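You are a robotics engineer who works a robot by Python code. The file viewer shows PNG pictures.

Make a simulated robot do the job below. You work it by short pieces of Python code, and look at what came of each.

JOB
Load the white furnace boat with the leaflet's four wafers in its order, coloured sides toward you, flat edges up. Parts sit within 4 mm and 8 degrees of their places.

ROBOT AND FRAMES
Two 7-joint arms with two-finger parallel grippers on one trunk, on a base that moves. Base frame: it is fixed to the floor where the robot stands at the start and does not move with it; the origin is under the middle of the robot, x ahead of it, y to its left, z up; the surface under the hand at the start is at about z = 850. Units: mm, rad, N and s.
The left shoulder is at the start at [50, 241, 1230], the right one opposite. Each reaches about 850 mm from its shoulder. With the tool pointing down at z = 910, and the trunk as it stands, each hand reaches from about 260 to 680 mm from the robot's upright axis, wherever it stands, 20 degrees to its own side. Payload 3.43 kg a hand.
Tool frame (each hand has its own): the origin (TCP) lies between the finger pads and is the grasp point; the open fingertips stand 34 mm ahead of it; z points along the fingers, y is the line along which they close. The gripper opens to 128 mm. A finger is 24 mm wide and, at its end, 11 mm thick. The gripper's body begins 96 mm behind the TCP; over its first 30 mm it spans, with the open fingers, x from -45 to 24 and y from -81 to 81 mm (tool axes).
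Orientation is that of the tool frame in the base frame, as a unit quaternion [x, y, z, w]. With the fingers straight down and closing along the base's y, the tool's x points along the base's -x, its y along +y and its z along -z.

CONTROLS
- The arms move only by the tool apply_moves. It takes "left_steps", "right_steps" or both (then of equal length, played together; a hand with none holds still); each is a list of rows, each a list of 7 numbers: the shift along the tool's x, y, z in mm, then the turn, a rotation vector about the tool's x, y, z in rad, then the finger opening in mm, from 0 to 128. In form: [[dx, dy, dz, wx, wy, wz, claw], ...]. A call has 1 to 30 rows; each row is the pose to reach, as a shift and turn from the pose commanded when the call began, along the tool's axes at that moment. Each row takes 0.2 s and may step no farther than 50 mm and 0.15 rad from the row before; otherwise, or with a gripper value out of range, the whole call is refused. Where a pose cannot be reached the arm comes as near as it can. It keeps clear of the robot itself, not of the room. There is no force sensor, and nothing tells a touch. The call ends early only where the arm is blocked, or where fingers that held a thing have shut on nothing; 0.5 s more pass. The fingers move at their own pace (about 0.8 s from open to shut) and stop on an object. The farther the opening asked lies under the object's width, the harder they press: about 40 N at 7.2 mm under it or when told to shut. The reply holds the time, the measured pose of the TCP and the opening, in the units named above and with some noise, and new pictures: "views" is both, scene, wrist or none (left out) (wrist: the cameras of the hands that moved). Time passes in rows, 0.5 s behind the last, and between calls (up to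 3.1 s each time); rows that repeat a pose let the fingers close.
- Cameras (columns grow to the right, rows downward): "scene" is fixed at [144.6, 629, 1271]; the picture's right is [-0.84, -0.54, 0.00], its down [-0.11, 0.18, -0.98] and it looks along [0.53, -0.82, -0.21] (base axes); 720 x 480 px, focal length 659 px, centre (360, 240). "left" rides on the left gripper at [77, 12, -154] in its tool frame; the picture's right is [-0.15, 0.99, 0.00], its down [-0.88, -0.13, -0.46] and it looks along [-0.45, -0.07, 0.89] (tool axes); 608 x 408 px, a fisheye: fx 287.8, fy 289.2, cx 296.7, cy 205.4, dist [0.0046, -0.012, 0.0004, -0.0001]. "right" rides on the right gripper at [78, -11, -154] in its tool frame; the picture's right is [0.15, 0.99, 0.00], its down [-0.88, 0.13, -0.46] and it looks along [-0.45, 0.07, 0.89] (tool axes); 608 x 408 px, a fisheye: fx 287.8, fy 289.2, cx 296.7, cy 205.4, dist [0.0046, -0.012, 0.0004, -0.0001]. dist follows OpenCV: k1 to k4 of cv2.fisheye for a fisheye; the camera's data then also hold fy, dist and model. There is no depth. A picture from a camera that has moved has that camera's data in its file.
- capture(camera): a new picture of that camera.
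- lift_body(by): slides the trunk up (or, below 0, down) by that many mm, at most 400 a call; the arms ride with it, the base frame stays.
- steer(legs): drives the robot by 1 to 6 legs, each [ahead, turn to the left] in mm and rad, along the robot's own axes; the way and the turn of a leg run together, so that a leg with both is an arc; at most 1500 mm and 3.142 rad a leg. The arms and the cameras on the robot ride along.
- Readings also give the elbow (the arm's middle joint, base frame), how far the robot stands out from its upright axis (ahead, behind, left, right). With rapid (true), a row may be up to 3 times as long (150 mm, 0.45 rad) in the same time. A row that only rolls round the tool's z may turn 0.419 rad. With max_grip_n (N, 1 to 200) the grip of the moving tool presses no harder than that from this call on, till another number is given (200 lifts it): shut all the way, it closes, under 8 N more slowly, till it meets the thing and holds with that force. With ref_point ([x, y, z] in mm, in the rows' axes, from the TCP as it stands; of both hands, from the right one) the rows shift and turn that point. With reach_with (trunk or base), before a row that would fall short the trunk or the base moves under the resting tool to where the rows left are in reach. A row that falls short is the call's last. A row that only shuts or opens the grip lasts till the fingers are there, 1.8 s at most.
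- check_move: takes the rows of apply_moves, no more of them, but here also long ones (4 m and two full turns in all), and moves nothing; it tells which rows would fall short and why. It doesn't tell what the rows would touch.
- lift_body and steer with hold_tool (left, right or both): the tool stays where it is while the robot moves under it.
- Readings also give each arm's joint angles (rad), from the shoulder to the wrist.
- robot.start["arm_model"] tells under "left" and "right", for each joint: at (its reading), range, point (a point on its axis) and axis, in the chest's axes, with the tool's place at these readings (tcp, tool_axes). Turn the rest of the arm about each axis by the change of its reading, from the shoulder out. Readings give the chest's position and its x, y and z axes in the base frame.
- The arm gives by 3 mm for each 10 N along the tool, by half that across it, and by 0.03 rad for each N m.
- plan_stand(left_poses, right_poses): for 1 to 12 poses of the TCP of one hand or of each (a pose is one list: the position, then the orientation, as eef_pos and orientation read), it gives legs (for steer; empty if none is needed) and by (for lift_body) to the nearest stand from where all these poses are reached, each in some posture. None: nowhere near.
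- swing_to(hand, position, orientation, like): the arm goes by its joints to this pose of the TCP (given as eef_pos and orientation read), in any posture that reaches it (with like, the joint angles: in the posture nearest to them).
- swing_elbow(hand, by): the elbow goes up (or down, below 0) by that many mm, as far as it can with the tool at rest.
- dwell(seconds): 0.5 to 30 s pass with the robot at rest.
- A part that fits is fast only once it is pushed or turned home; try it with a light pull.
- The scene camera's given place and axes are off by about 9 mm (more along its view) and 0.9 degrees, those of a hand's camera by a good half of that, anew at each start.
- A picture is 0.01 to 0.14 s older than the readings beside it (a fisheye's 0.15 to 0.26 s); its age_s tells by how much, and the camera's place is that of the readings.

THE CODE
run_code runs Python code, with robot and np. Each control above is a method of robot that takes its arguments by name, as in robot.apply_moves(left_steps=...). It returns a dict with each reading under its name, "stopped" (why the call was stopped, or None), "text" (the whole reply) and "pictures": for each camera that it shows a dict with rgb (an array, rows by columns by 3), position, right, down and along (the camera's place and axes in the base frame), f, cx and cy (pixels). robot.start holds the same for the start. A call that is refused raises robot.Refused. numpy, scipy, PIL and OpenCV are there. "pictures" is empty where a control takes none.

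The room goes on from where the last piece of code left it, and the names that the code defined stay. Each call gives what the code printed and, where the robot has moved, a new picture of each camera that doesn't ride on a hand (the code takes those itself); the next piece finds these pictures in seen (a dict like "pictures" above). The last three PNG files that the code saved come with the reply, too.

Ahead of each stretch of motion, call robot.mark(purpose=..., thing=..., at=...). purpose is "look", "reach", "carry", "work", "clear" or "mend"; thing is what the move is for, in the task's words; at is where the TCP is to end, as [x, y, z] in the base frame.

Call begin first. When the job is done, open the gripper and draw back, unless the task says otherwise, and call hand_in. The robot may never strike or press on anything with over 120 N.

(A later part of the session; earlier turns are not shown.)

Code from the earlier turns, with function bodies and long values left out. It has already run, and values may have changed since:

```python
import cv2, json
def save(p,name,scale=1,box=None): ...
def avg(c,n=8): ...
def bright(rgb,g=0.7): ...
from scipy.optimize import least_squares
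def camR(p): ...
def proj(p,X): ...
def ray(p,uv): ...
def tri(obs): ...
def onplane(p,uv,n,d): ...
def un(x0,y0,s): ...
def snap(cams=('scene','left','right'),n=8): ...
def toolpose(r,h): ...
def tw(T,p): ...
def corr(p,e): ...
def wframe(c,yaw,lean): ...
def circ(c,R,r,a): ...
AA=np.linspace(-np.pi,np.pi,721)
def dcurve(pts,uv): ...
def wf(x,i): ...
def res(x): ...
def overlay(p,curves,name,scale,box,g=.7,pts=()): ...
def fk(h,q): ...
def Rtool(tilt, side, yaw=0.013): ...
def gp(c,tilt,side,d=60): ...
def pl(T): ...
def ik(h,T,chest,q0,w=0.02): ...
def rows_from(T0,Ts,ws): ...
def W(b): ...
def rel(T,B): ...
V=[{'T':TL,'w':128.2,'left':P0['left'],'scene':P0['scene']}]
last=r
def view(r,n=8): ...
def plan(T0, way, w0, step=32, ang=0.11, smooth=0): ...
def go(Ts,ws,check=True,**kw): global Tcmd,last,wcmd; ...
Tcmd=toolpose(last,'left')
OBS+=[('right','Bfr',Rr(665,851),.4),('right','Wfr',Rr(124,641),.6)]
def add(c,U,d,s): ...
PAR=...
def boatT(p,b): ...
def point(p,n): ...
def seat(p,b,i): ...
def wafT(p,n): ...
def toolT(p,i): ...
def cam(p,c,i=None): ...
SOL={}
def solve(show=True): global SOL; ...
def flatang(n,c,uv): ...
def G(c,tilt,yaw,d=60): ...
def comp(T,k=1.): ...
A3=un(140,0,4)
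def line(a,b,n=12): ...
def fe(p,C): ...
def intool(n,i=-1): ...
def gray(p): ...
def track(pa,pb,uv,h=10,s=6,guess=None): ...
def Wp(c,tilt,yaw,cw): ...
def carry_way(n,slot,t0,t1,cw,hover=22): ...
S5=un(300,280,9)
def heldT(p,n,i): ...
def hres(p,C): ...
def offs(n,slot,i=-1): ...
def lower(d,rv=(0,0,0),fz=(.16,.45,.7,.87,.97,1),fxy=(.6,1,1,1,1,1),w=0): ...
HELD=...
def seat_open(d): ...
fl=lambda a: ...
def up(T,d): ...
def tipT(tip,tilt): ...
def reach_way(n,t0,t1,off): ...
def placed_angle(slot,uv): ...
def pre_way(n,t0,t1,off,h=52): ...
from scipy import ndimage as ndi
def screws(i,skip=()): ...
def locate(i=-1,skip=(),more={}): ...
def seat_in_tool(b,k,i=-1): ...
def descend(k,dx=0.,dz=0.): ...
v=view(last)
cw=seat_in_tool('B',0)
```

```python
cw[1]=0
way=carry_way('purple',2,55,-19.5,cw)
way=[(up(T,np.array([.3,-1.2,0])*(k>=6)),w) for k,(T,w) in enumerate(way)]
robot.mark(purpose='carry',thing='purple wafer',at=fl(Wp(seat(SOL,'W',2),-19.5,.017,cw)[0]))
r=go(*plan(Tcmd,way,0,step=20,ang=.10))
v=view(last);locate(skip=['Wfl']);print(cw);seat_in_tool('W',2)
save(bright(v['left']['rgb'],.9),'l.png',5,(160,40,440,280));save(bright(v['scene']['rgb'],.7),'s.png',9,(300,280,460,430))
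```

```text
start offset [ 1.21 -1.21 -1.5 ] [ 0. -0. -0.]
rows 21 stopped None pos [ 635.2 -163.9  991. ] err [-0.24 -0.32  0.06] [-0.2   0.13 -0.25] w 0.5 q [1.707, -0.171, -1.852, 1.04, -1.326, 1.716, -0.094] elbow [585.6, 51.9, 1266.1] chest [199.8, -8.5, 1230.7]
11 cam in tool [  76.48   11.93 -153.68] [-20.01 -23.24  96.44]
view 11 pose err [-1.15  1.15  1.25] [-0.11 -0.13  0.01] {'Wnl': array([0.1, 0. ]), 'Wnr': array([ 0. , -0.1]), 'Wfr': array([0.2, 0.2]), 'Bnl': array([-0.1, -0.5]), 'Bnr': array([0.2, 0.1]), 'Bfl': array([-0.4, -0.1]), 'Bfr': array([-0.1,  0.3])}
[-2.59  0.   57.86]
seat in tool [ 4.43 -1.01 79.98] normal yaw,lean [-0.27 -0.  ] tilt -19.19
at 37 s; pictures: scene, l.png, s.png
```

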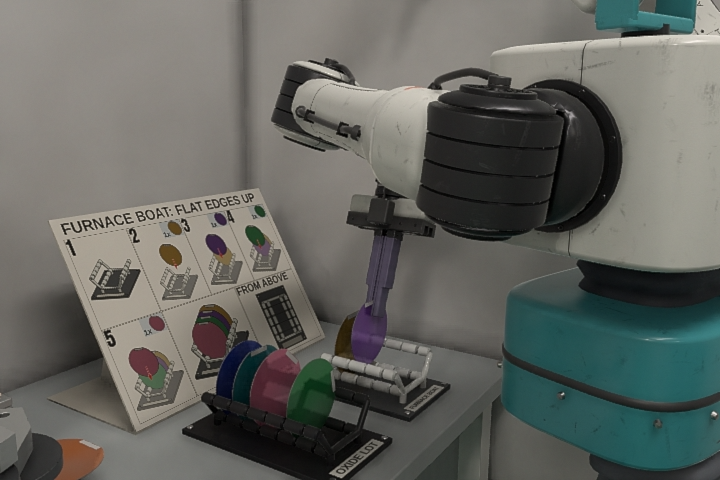

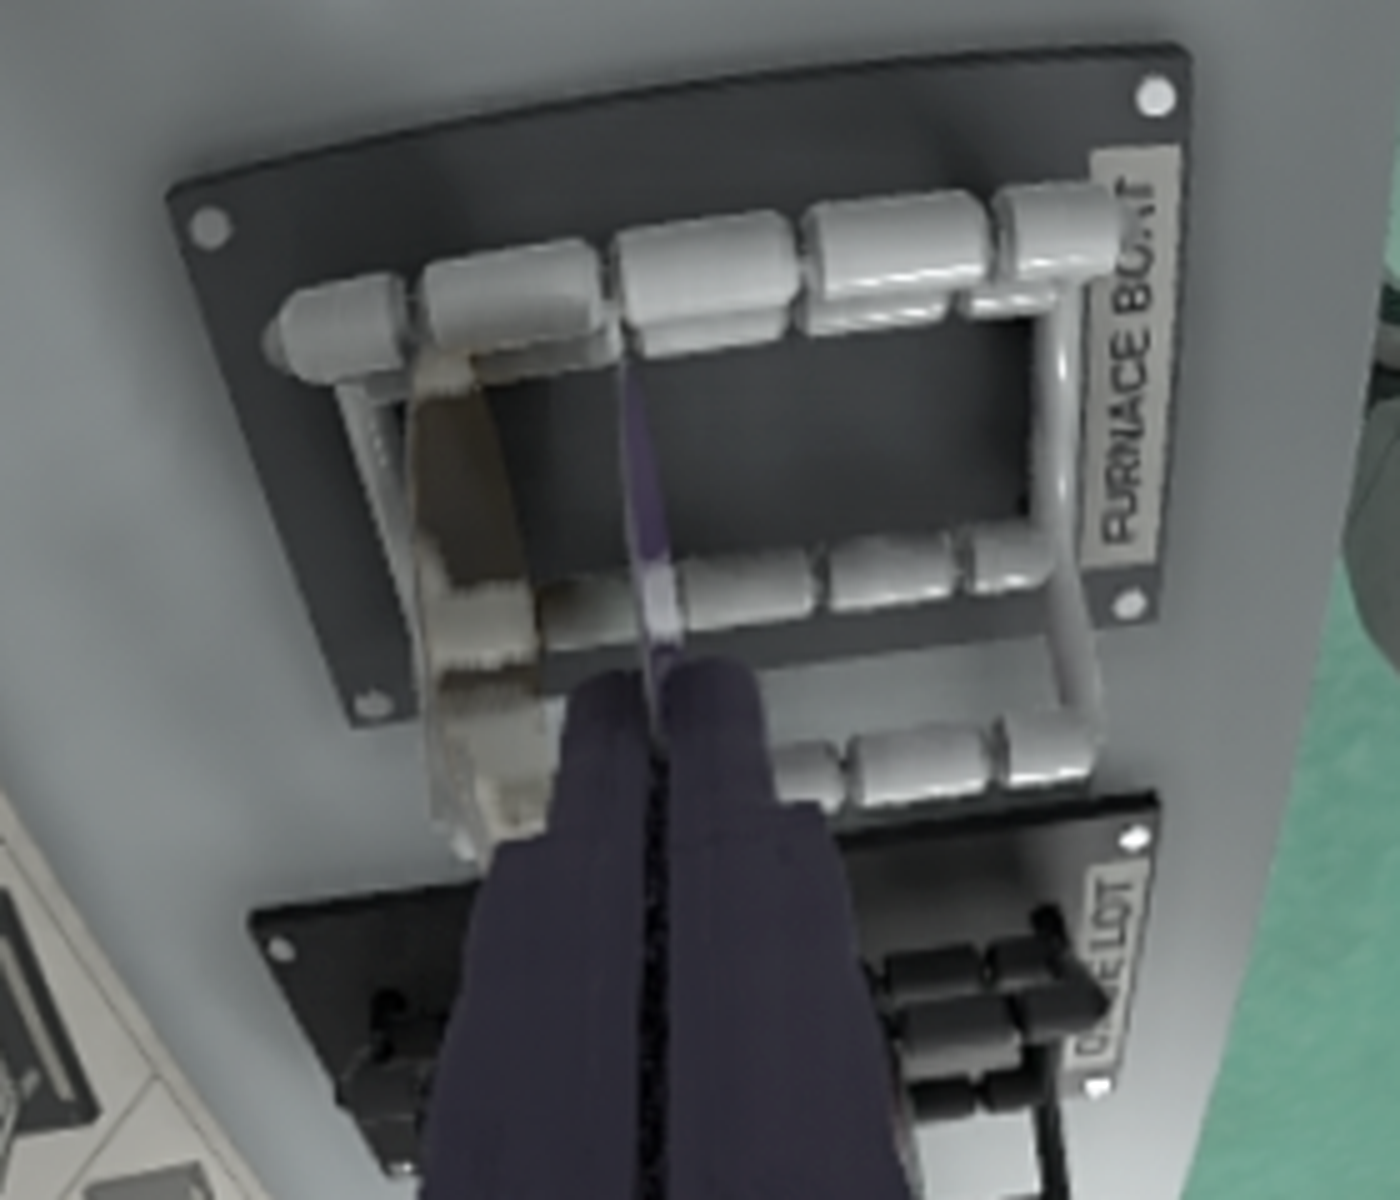

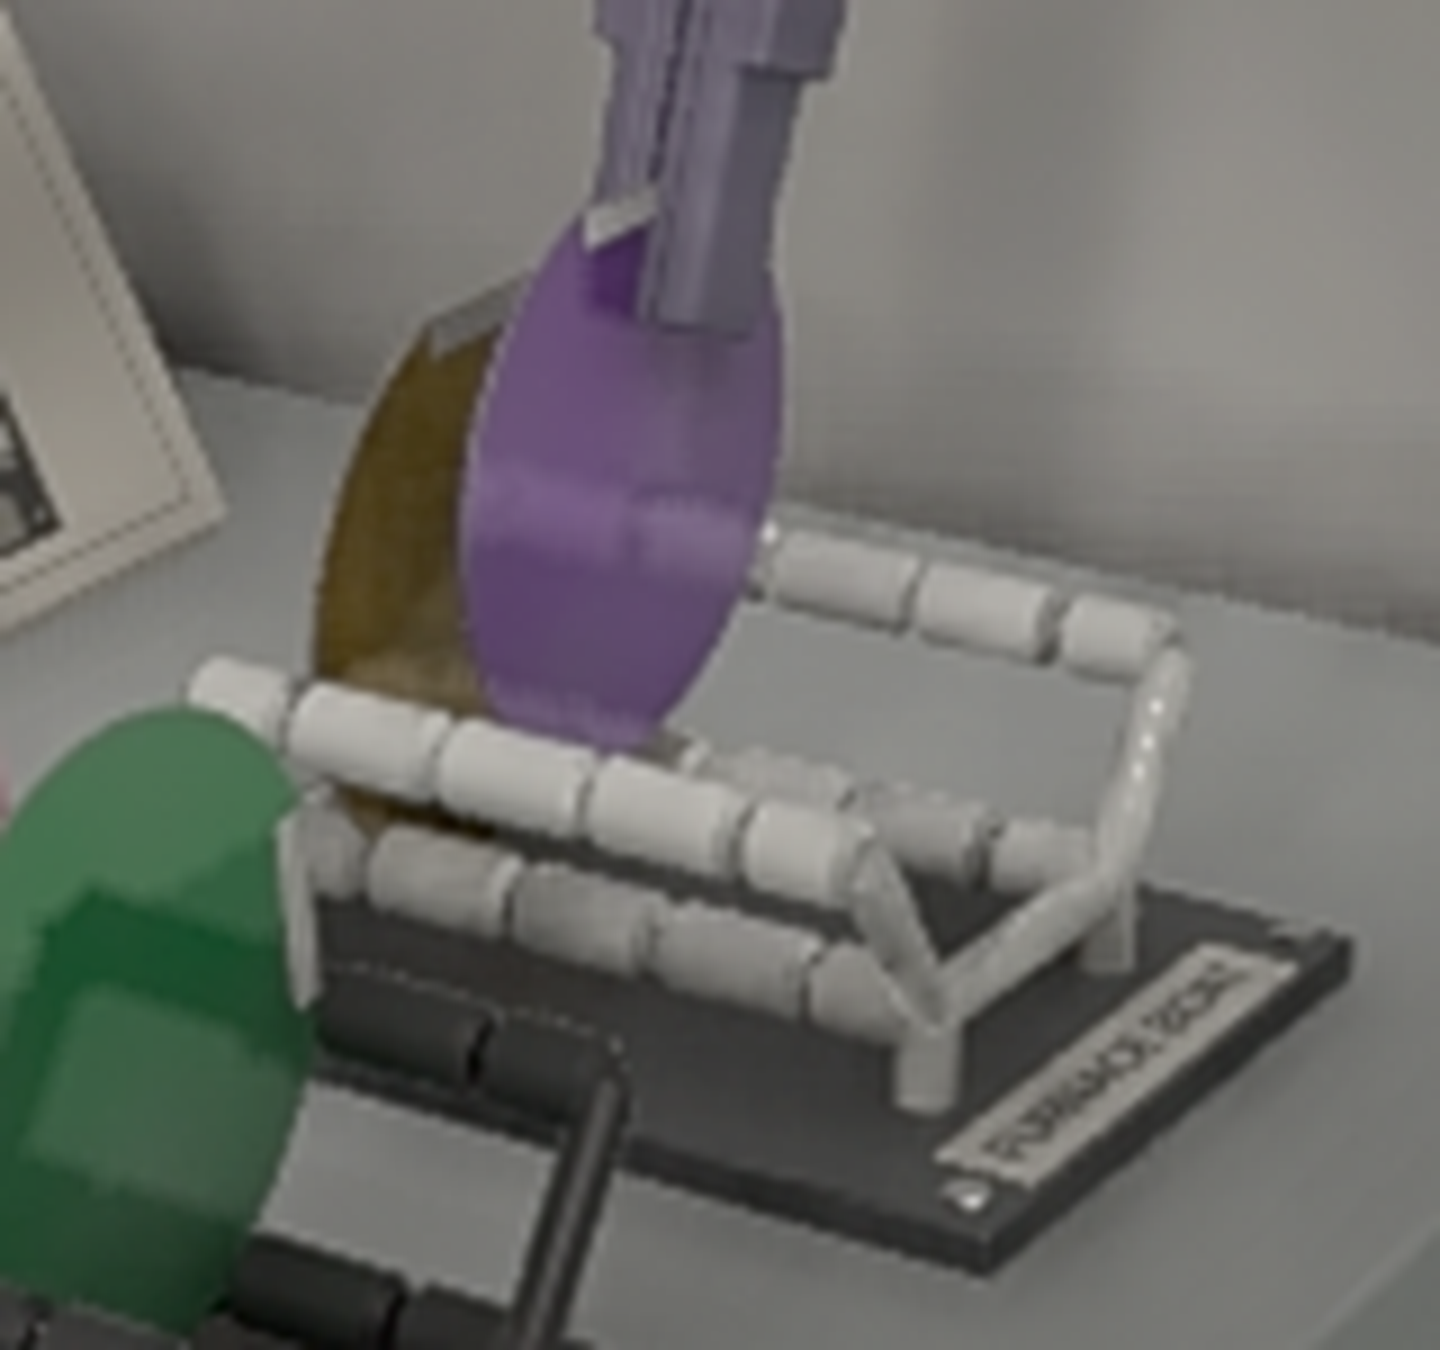

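```python
A6=un(160,40,5)
add(11,A6,dict(WUR4=(413,312),WUR3=(608,280),WUR2=(804,250),WUR1=(993,230),WLL2=(820,579),WLL1=(962,561),WUL2=(846,772),WUL1=(995,751),Wfl=(372,706)),.5)
PAR['hpurple']=([cw[0],0,cw[2],0,0],[1.5,.3,1.5,.004,.004])
HELD+=[('purple','scene',11,np.array([S5(*a) for a in [(460,560),(476,420),(525,285),(784,370),(776,280),(772,510),(725,645),(680,710),(476,690)]]),.4),
('purple',11,11,np.array([A6(*a) for a in [(620,400),(624,480),(640,600),(651,690),(655,470),(672,580)]]),0)]
so=solve(False);print(SOL['W'],SOL['B'],SOL['waf'],SOL['v11'],SOL['hpurple']);c,R=offs('purple',2)
Rz=boatT(SOL,'W')[1];q=(onplane(cam(SOL,'scene'),[S5(590,250)],R[:,0],R[:,0]@c-.8)-c)@Rz;print(q,np.degrees(np.arctan2(q[0,1],q[0,2]))-20.3)
flatang('green','scene',[S5(277,830),S5(299,1010)])
overlay(cam(SOL,11),[circ(*heldT(SOL,'purple',11),SOL['waf'][0],AA)],'l.png',9,(230,70,380,220),pts=[point(SOL,'W'+a+str(i+1)) for a in('UL','UR','LL','LR') for i in range(4)])
```

```text
[ 578.9  -141.61    0.02] [567.99  47.53   0.01] [ 50.29 914.76] [-0.85  1.38  1.21 -0.   -0.    0.  ] [-1.74 -0.07 58.63 -0.    0.  ]
wafer - seat [-0.94 -0.97 22.61] normal yaw,lean deg [-0.21 -0.12] tilt -19.09089433718537
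[[-0.66 13.91 41.32]] -1.6914979192110486
green scene [-59.94 -99.33] -79.6 [43.83 43.77]
at 37 s; pictures: l.png
```

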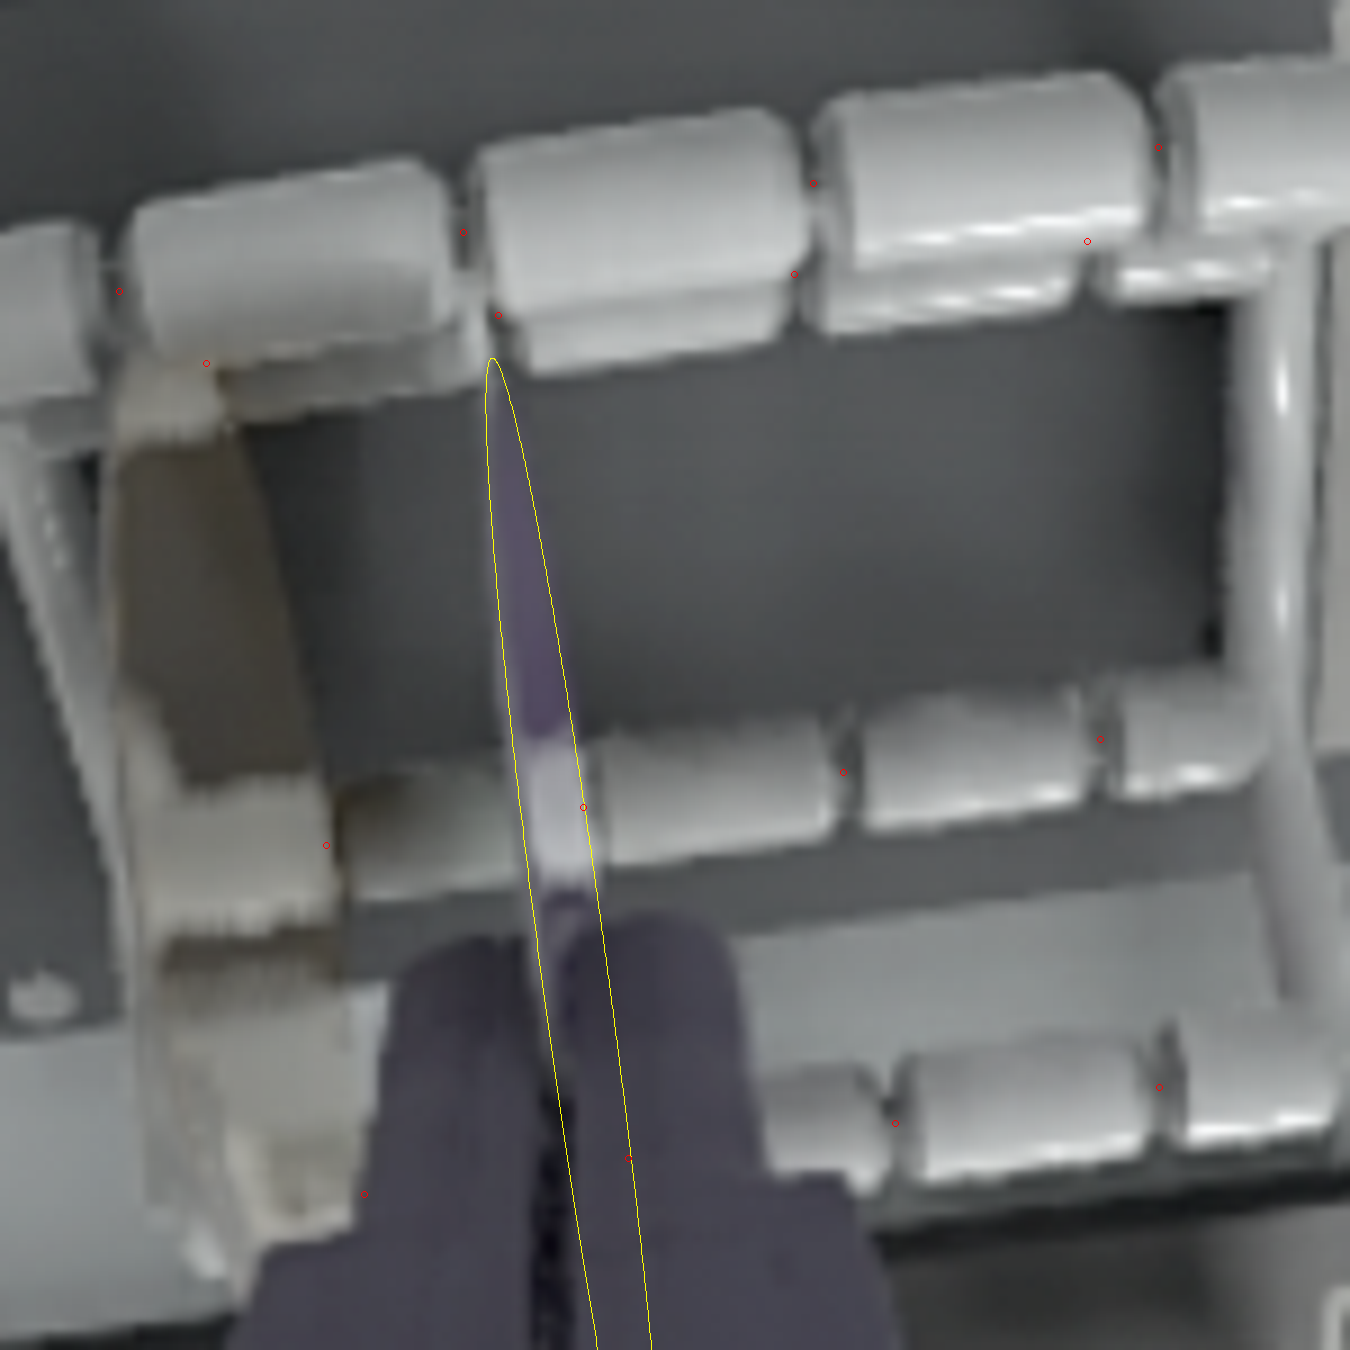

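```python
r=lower([1.6,1.0,-21.4],rv=(-.6,0,.2))
v=view(last);locate();offs('purple',2)
overlay(cam(SOL,len(V)-1),[circ(*heldT(SOL,'purple',len(V)-1),SOL['waf'][0],AA)],'l.png',8,(220,70,380,220),pts=[point(SOL,'W'+a+str(i+1)) for a in('UL','UR','LL','LR') for i in range(4)])
save(bright(v['scene']['rgb'],.7),'s.png',7,(300,280,460,430))
```

```text
rows 6 stopped None pos [ 635.6 -161.3  969.7] err [-1.5   0.69 -0.06] [-0.02  0.14 -0.03] w 0.5 q [1.669, -0.169, -1.873, 1.035, -1.349, 1.679, -0.091] elbow [588.4, 51.8, 1253.4] chest [199.7, -8.4, 1230.7]
12 cam in tool [  77.38   10.25 -153.59] [-20.07 -23.2   96.39]
view 12 pose err [ 0.4  -0.59  0.57] [-0.05 -0.26  0.11] {'Wnl': array([ 0.1, -0. ]), 'Wnr': array([-0.1,  0.1]), 'Wfl': array([-0.4, -0.3]), 'Wfr': array([ 0.1, -0.1]), 'Bnl': array([ 0. , -0.6]), 'Bnr': array([0.2, 0.2]), 'Bfl': array([0.2, 0.1]), 'Bfr': array([-0.1,  0.4])}
wafer - seat [ 0.66 -0.6   0.58] normal yaw,lean deg [0.31 0.01] tilt -18.82999008338516
at 38 s; pictures: scene, l.png, s.png
```

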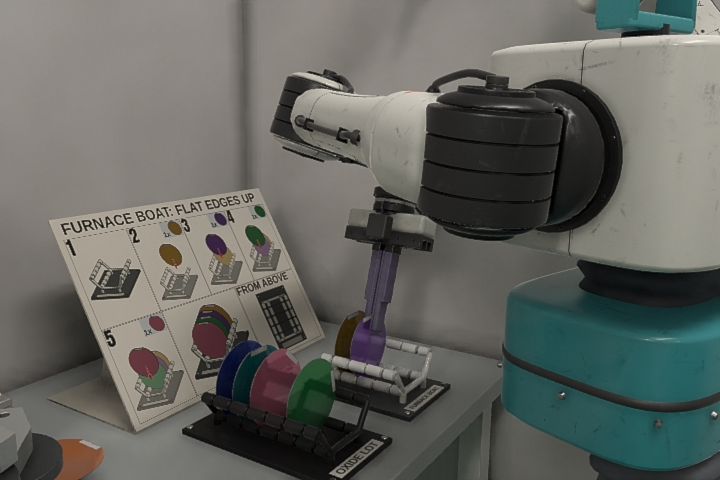

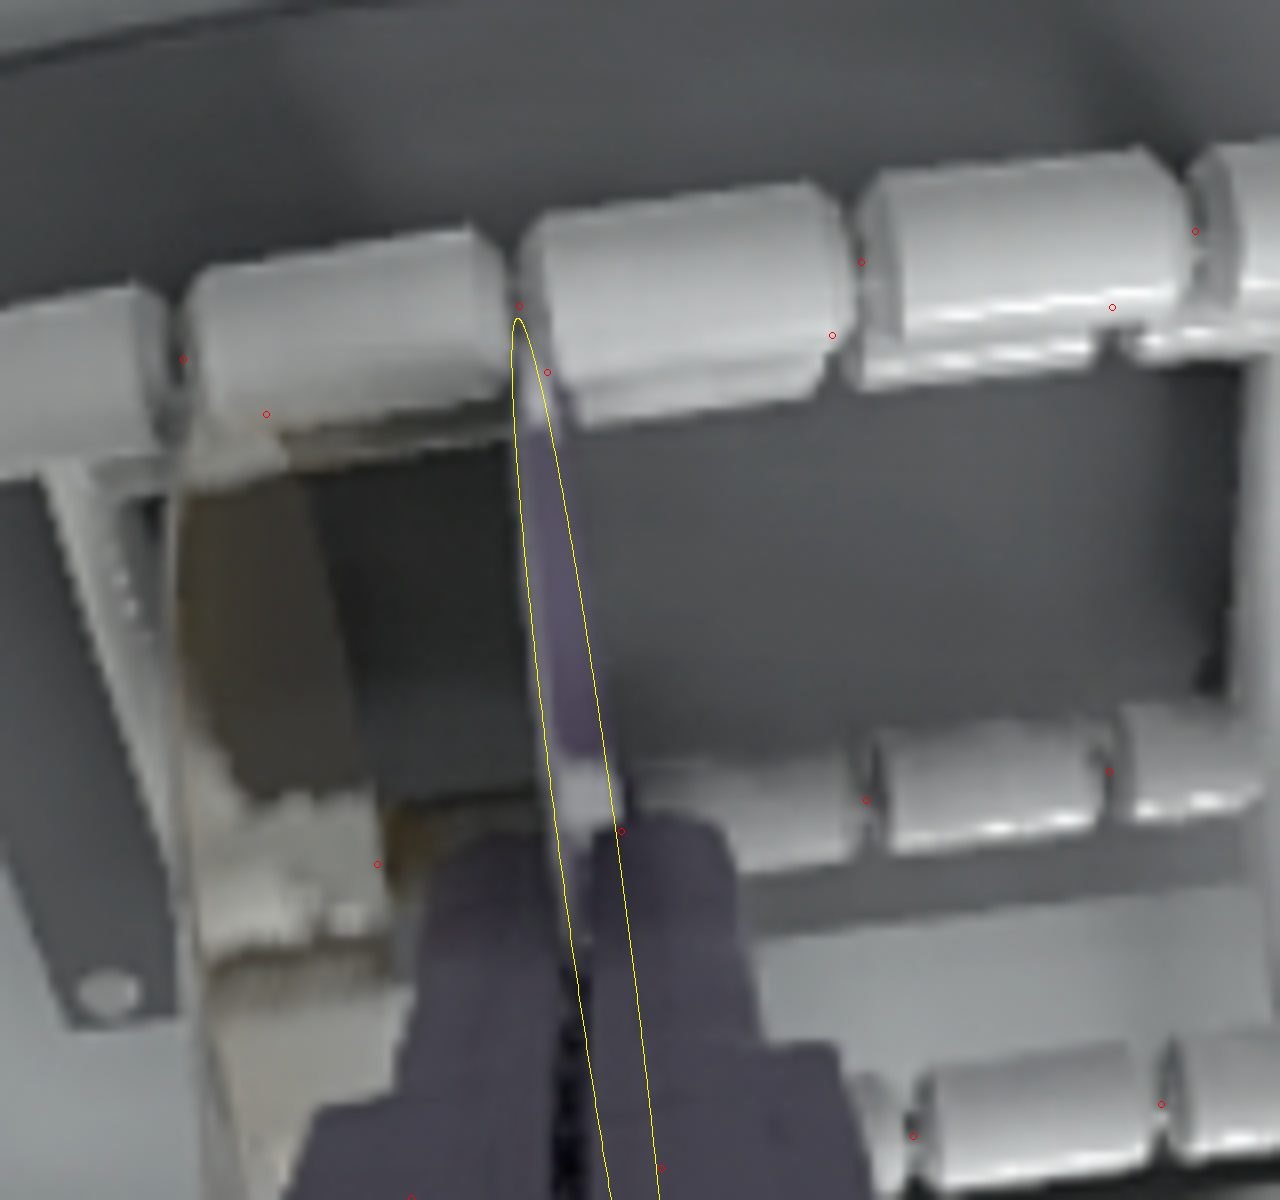

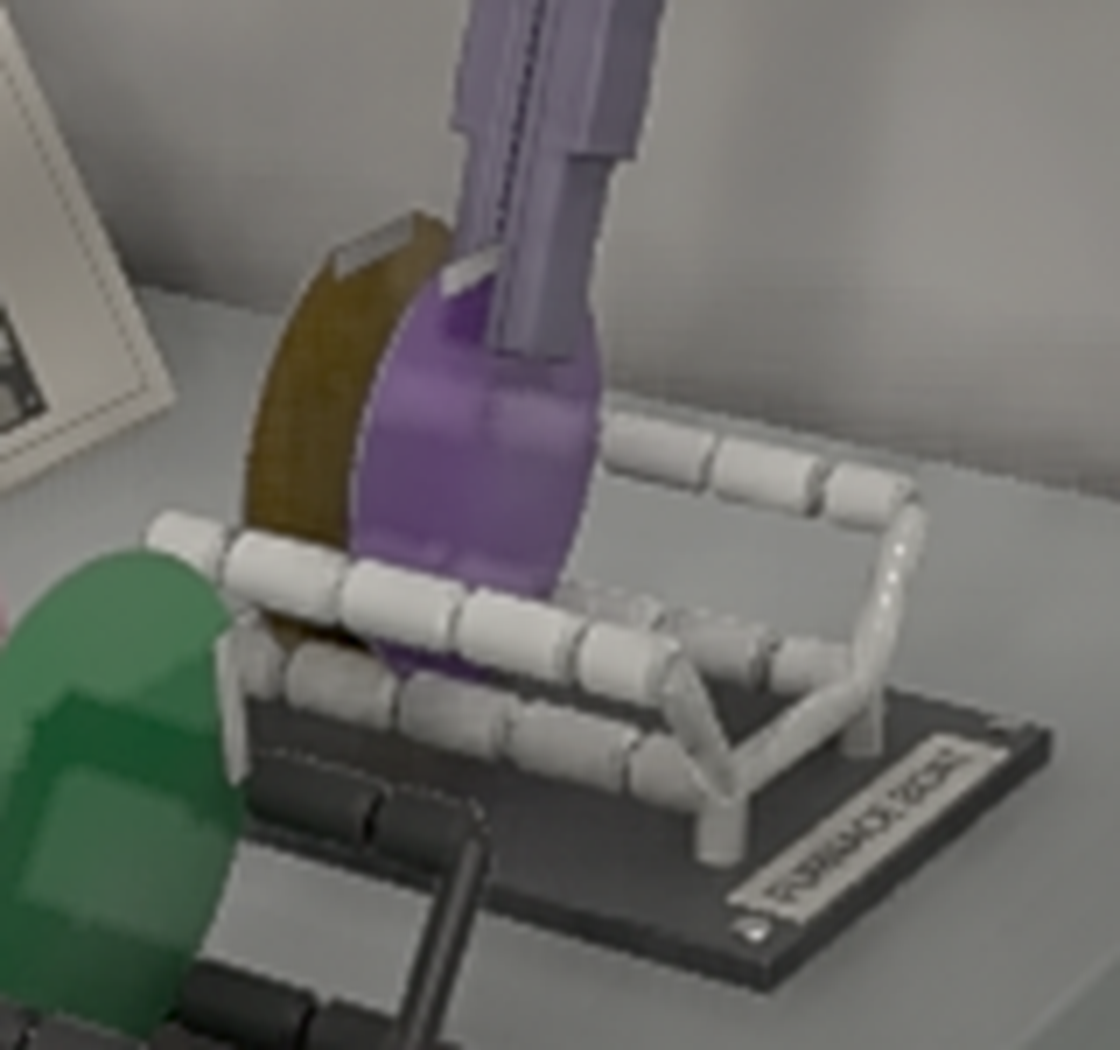

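```python
def release(n,d):
    T=up(Tcmd,d);robot.mark(purpose='clear',thing=n+' wafer',at=fl(T[0]))
    Ts,ws=plan(Tcmd,[(T,18)],18,step=20)
    return go([Tcmd]+Ts,18)
r=release('purple',[0,0,48])
v=view(last);save(bright(v['scene']['rgb'],.7),'s.png',9,(300,280,460,430))
pw,Tg=pre_way('green',-19,-35,[1.0,-.7,-.3],46)
print(np.array([tw(T,[0,0,34]) for T in pw[0]]).round())
print(robot.check_move(left_steps=rows_from(Tcmd,pw[0]+[Tg,up(Tg,[0,0,60]),G(seat(SOL,'W',1)+[0,0,60],44.6,.016),G(seat(SOL,'W',1),44.6,.016)],18))['text'])
```

```text
rows 5 stopped None pos [ 636.9 -162.  1017.9] err [-0.2  -0.01  0.14] [-0.02  0.14 -0.03] w 17.7 q [1.749, -0.159, -1.82, 1.038, -1.306, 1.756, -0.103] elbow [586.7, 53.0, 1279.4] chest [199.8, -8.4, 1230.7]
13 cam in tool [  78.65   10.37 -152.65] [-20.14 -23.32  96.47]
[[ 635. -141.  991.]
 [ 630. -121. 1001.]
 [ 624.  -95. 1005.]
 [ 618.  -69. 1009.]
 [ 612.  -43. 1008.]
 [ 606.  -17. 1006.]
 [ 600.    9. 1003.]
 [ 598.   25.  989.]
 [ 597.   33.  981.]]
every row is in reach
at 40 s; pictures: scene, s.png
```

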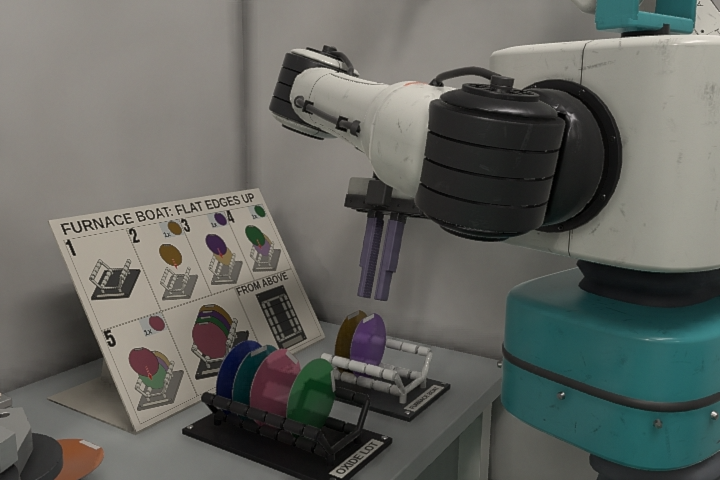

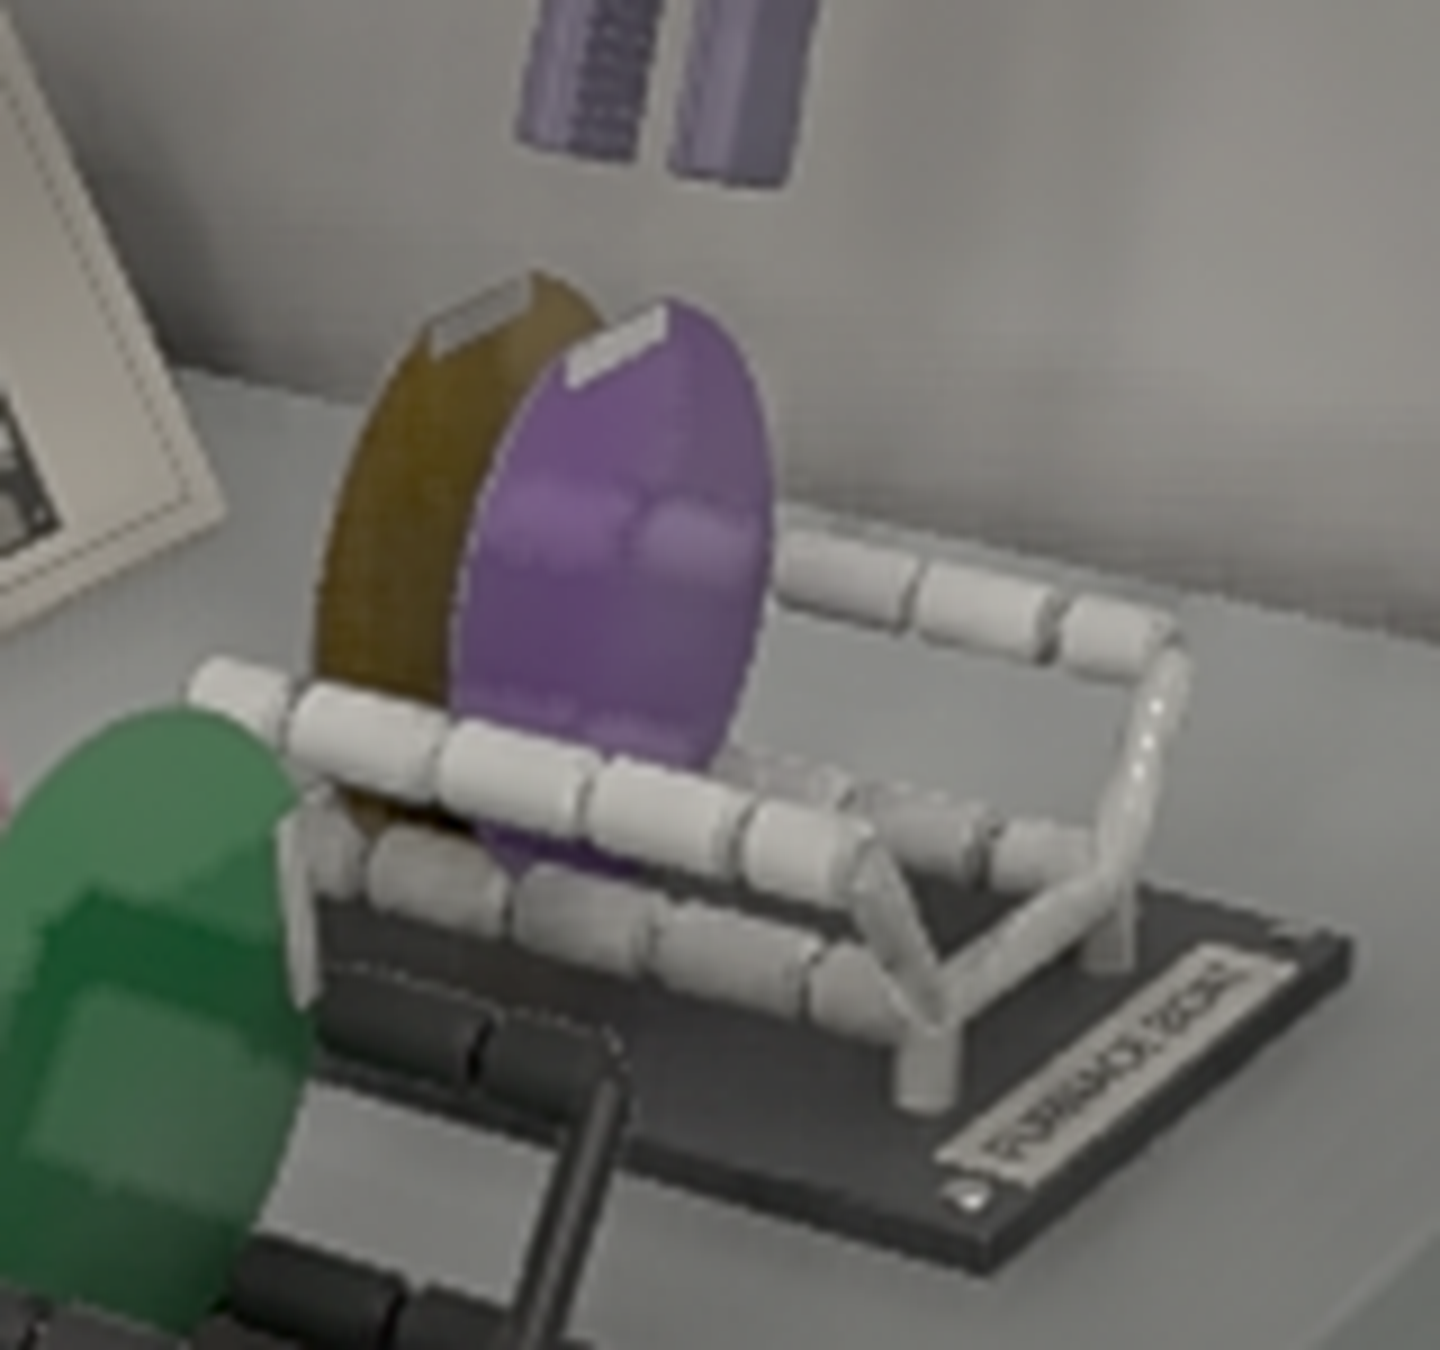

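```python
placed_angle(2,[S5(569,391),S5(668,331)])
Ts,Tg=reach_way('green',-19,-37,[1.0,-.7,-1.0])
print(np.array([tw(T,[0,0,34]) for T in Ts]).round())
robot.mark(purpose='reach',thing='green wafer',at=fl(Tg[0]))
r=go(Ts,18)
v=view(last);locate();seat_in_tool('B',1);save(bright(v['left']['rgb'],.6),'l.png',4,(140,0,440,300))
```

```text
flat [ 17.66  41.33 -13.09  42.93] mean 3.1 slope 3.0
[[ 635. -141.  992.]
 [ 631. -122. 1003.]
 [ 624.  -97. 1007.]
 [ 618.  -72. 1012.]
 [ 612.  -47. 1013.]
 [ 606.  -21. 1010.]
 [ 600.    4. 1008.]
 [ 598.   24.  994.]
 [ 597.   32.  976.]
 [ 597.   32.  962.]
 [ 597.   32.  951.]
 [ 597.   32.  942.]
 [ 597.   32.  937.]
 [ 597.   32.  934.]]
rows 14 stopped None pos [597.5   9.4 960.7] err [-0.11 -2.34 -0.18] [-0.13  0.31  0.03] w 17.7 q [1.815, 0.099, -2.121, 1.63, -1.237, 1.684, 0.115] elbow [612.6, 132.0, 1295.1] chest [199.8, -8.3, 1230.7]
14 cam in tool [  77.62   12.14 -152.4 ] [-19.97 -23.27  96.36]
view 14 pose err [-0.41  0.2  -0.16] [-0.47 -0.09 -0.  ] {'Bnl': array([ 0.2, -0.9]), 'Bnr': array([0. , 0.5]), 'Bfr': array([-0.2,  0. ])}
seat in tool [-3.7   0.24 59.61] normal yaw,lean [ 0.02 -0.23] tilt -36.4
at 43 s; pictures: scene, l.png
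```

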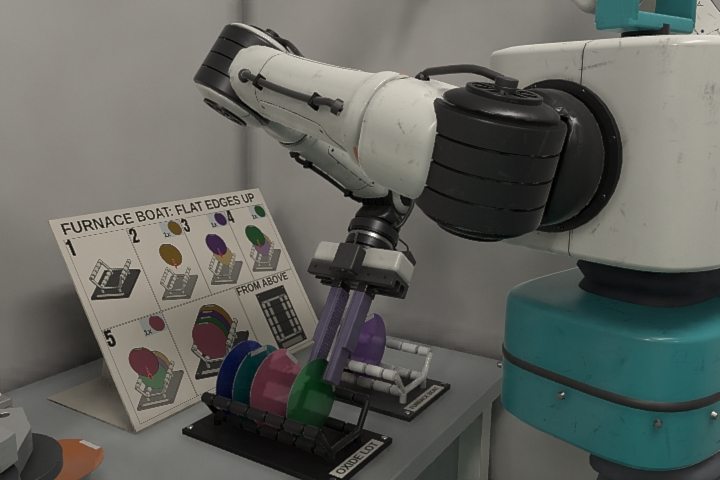

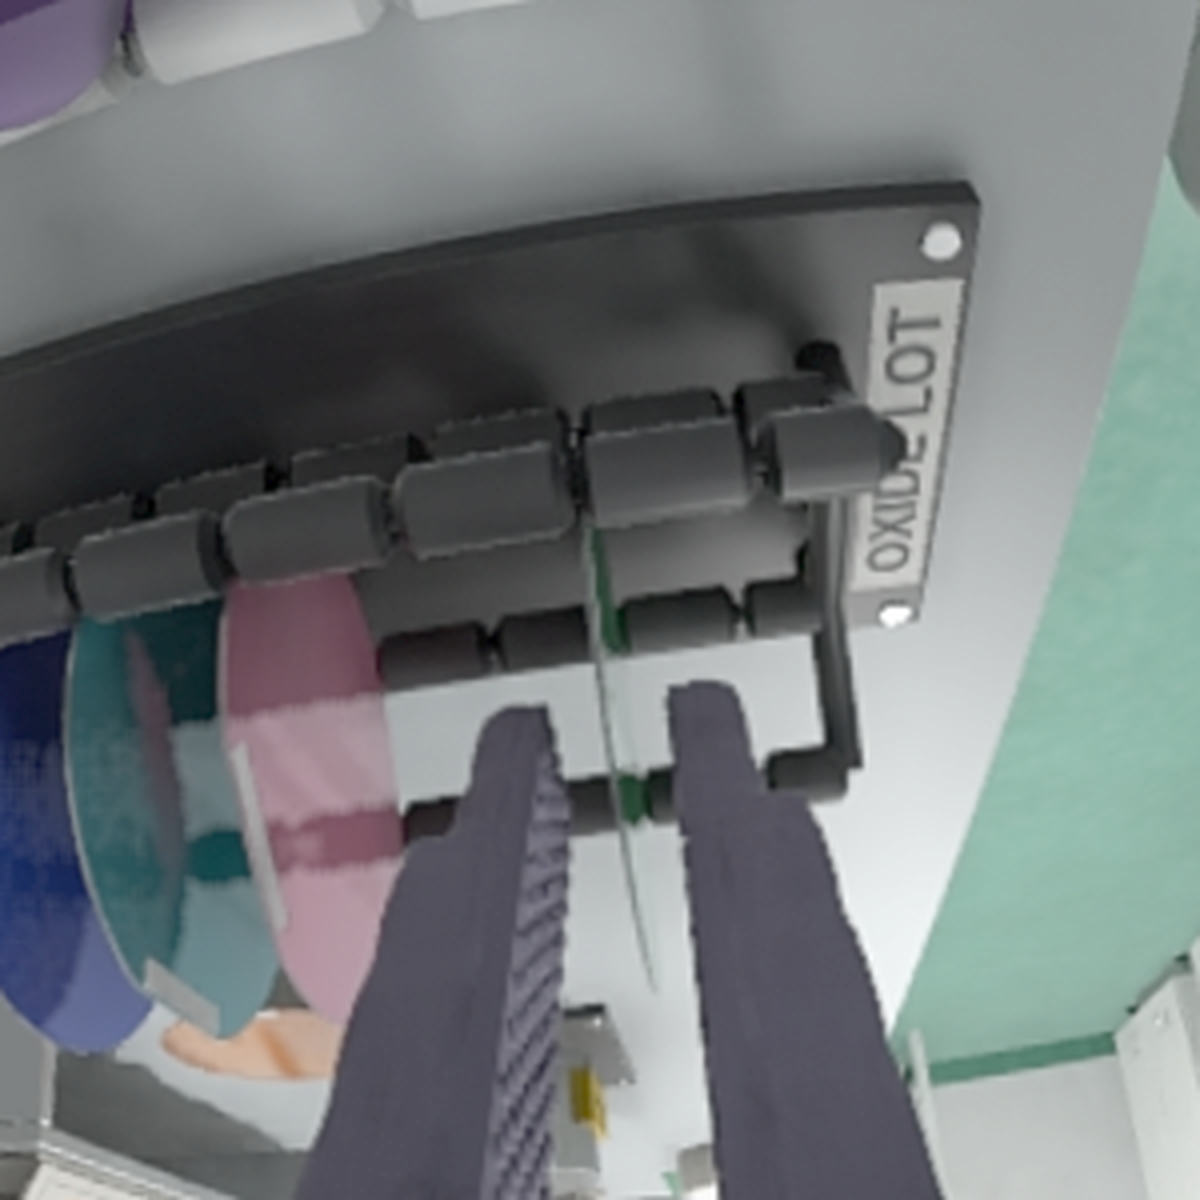

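```python
flatang('pink',14,[A3(245,745),A3(287,925)])
r=go([Tcmd],[0])
v=view(last);locate();cw=seat_in_tool('B',1);save(bright(v['left']['rgb'],.6),'l.png',4,(140,0,440,300))
```

```text
pink 14 [-64.86 -25.68] -45.3 [44.63 44.32]
rows 1 stopped None pos [597.1   9.1 960.5] err [-0.51 -2.64 -0.38] [ 0.1  -0.08 -0.1 ] w 0.2 q [1.815, 0.094, -2.122, 1.63, -1.239, 1.686, 0.122] elbow [612.9, 130.0, 1296.2] chest [199.8, -8.4, 1230.7]
15 cam in tool [  77.08   10.39 -152.35] [-20.06 -23.14  96.27]
view 15 pose err [-0.06 -0.58 -0.34] [-0.17 -0.13  0.11] {'Bnl': array([ 0.1, -0.2]), 'Bnr': array([-0. ,  0.1]), 'Bfr': array([-0.1,  0.1])}
seat in tool [-4.24  0.54 59.98] normal yaw,lean [0.01 0.21] tilt -36.93
at 45 s; pictures: scene, l.png
```

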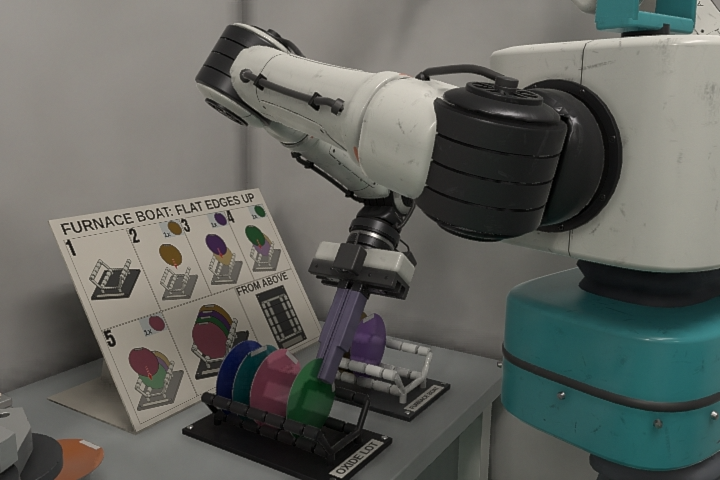

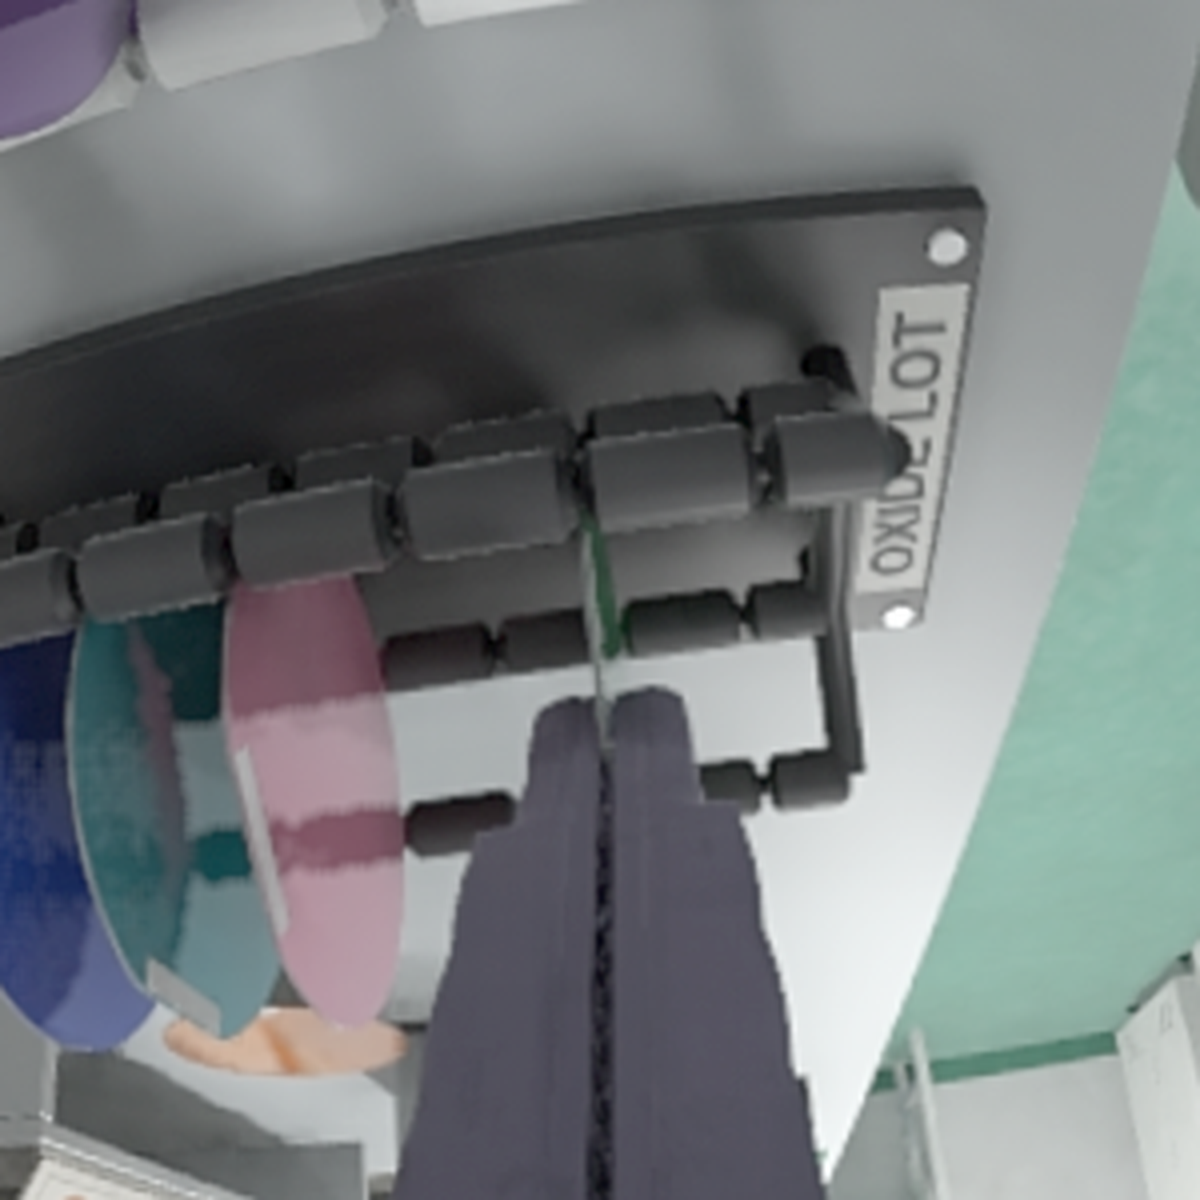

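```python
cw[1]=0
way=carry_way('green',1,-37,42.7,cw)
robot.mark(purpose='carry',thing='green wafer',at=fl(Wp(seat(SOL,'W',1),42.7,.017,cw)[0]))
r=go(*plan(Tcmd,way,0,step=20,ang=.10))
v=view(last);locate();print(cw);seat_in_tool('W',1)
save(bright(v['left']['rgb'],.9),'l.png',5,(160,40,440,280));save(bright(v['scene']['rgb'],.7),'s.png',9,(300,280,460,430))
```

```text
start offset [0.94 3.28 0.77] [0. 0. 0.]
rows 19 stopped None pos [ 605.8 -103.7  983.2] err [-0.64 -0.08 -0.52] [ 0.17 -0.05 -0.3 ] w 0.2 q [1.63, 0.82, -1.894, 2.126, -1.752, 0.571, 0.094] elbow [599.7, 345.0, 1236.8] chest [199.7, -8.5, 1230.4]
16 cam in tool [  77.94   11.33 -152.42] [-20.03 -23.16  96.5 ]
view 16 pose err [-0.    0.54  1.93] [-0.02  0.04  0.1 ] {'Wnl': array([0. , 0.1]), 'Wnr': array([ 0. , -0.2]), 'Wfl': array([-0. ,  0.1])}
[-4.24  0.   59.98]
seat in tool [-19.58  -0.75  77.55] normal yaw,lean [-0.26  0.01] tilt 42.56
at 49 s; pictures: scene, l.png, s.png
```

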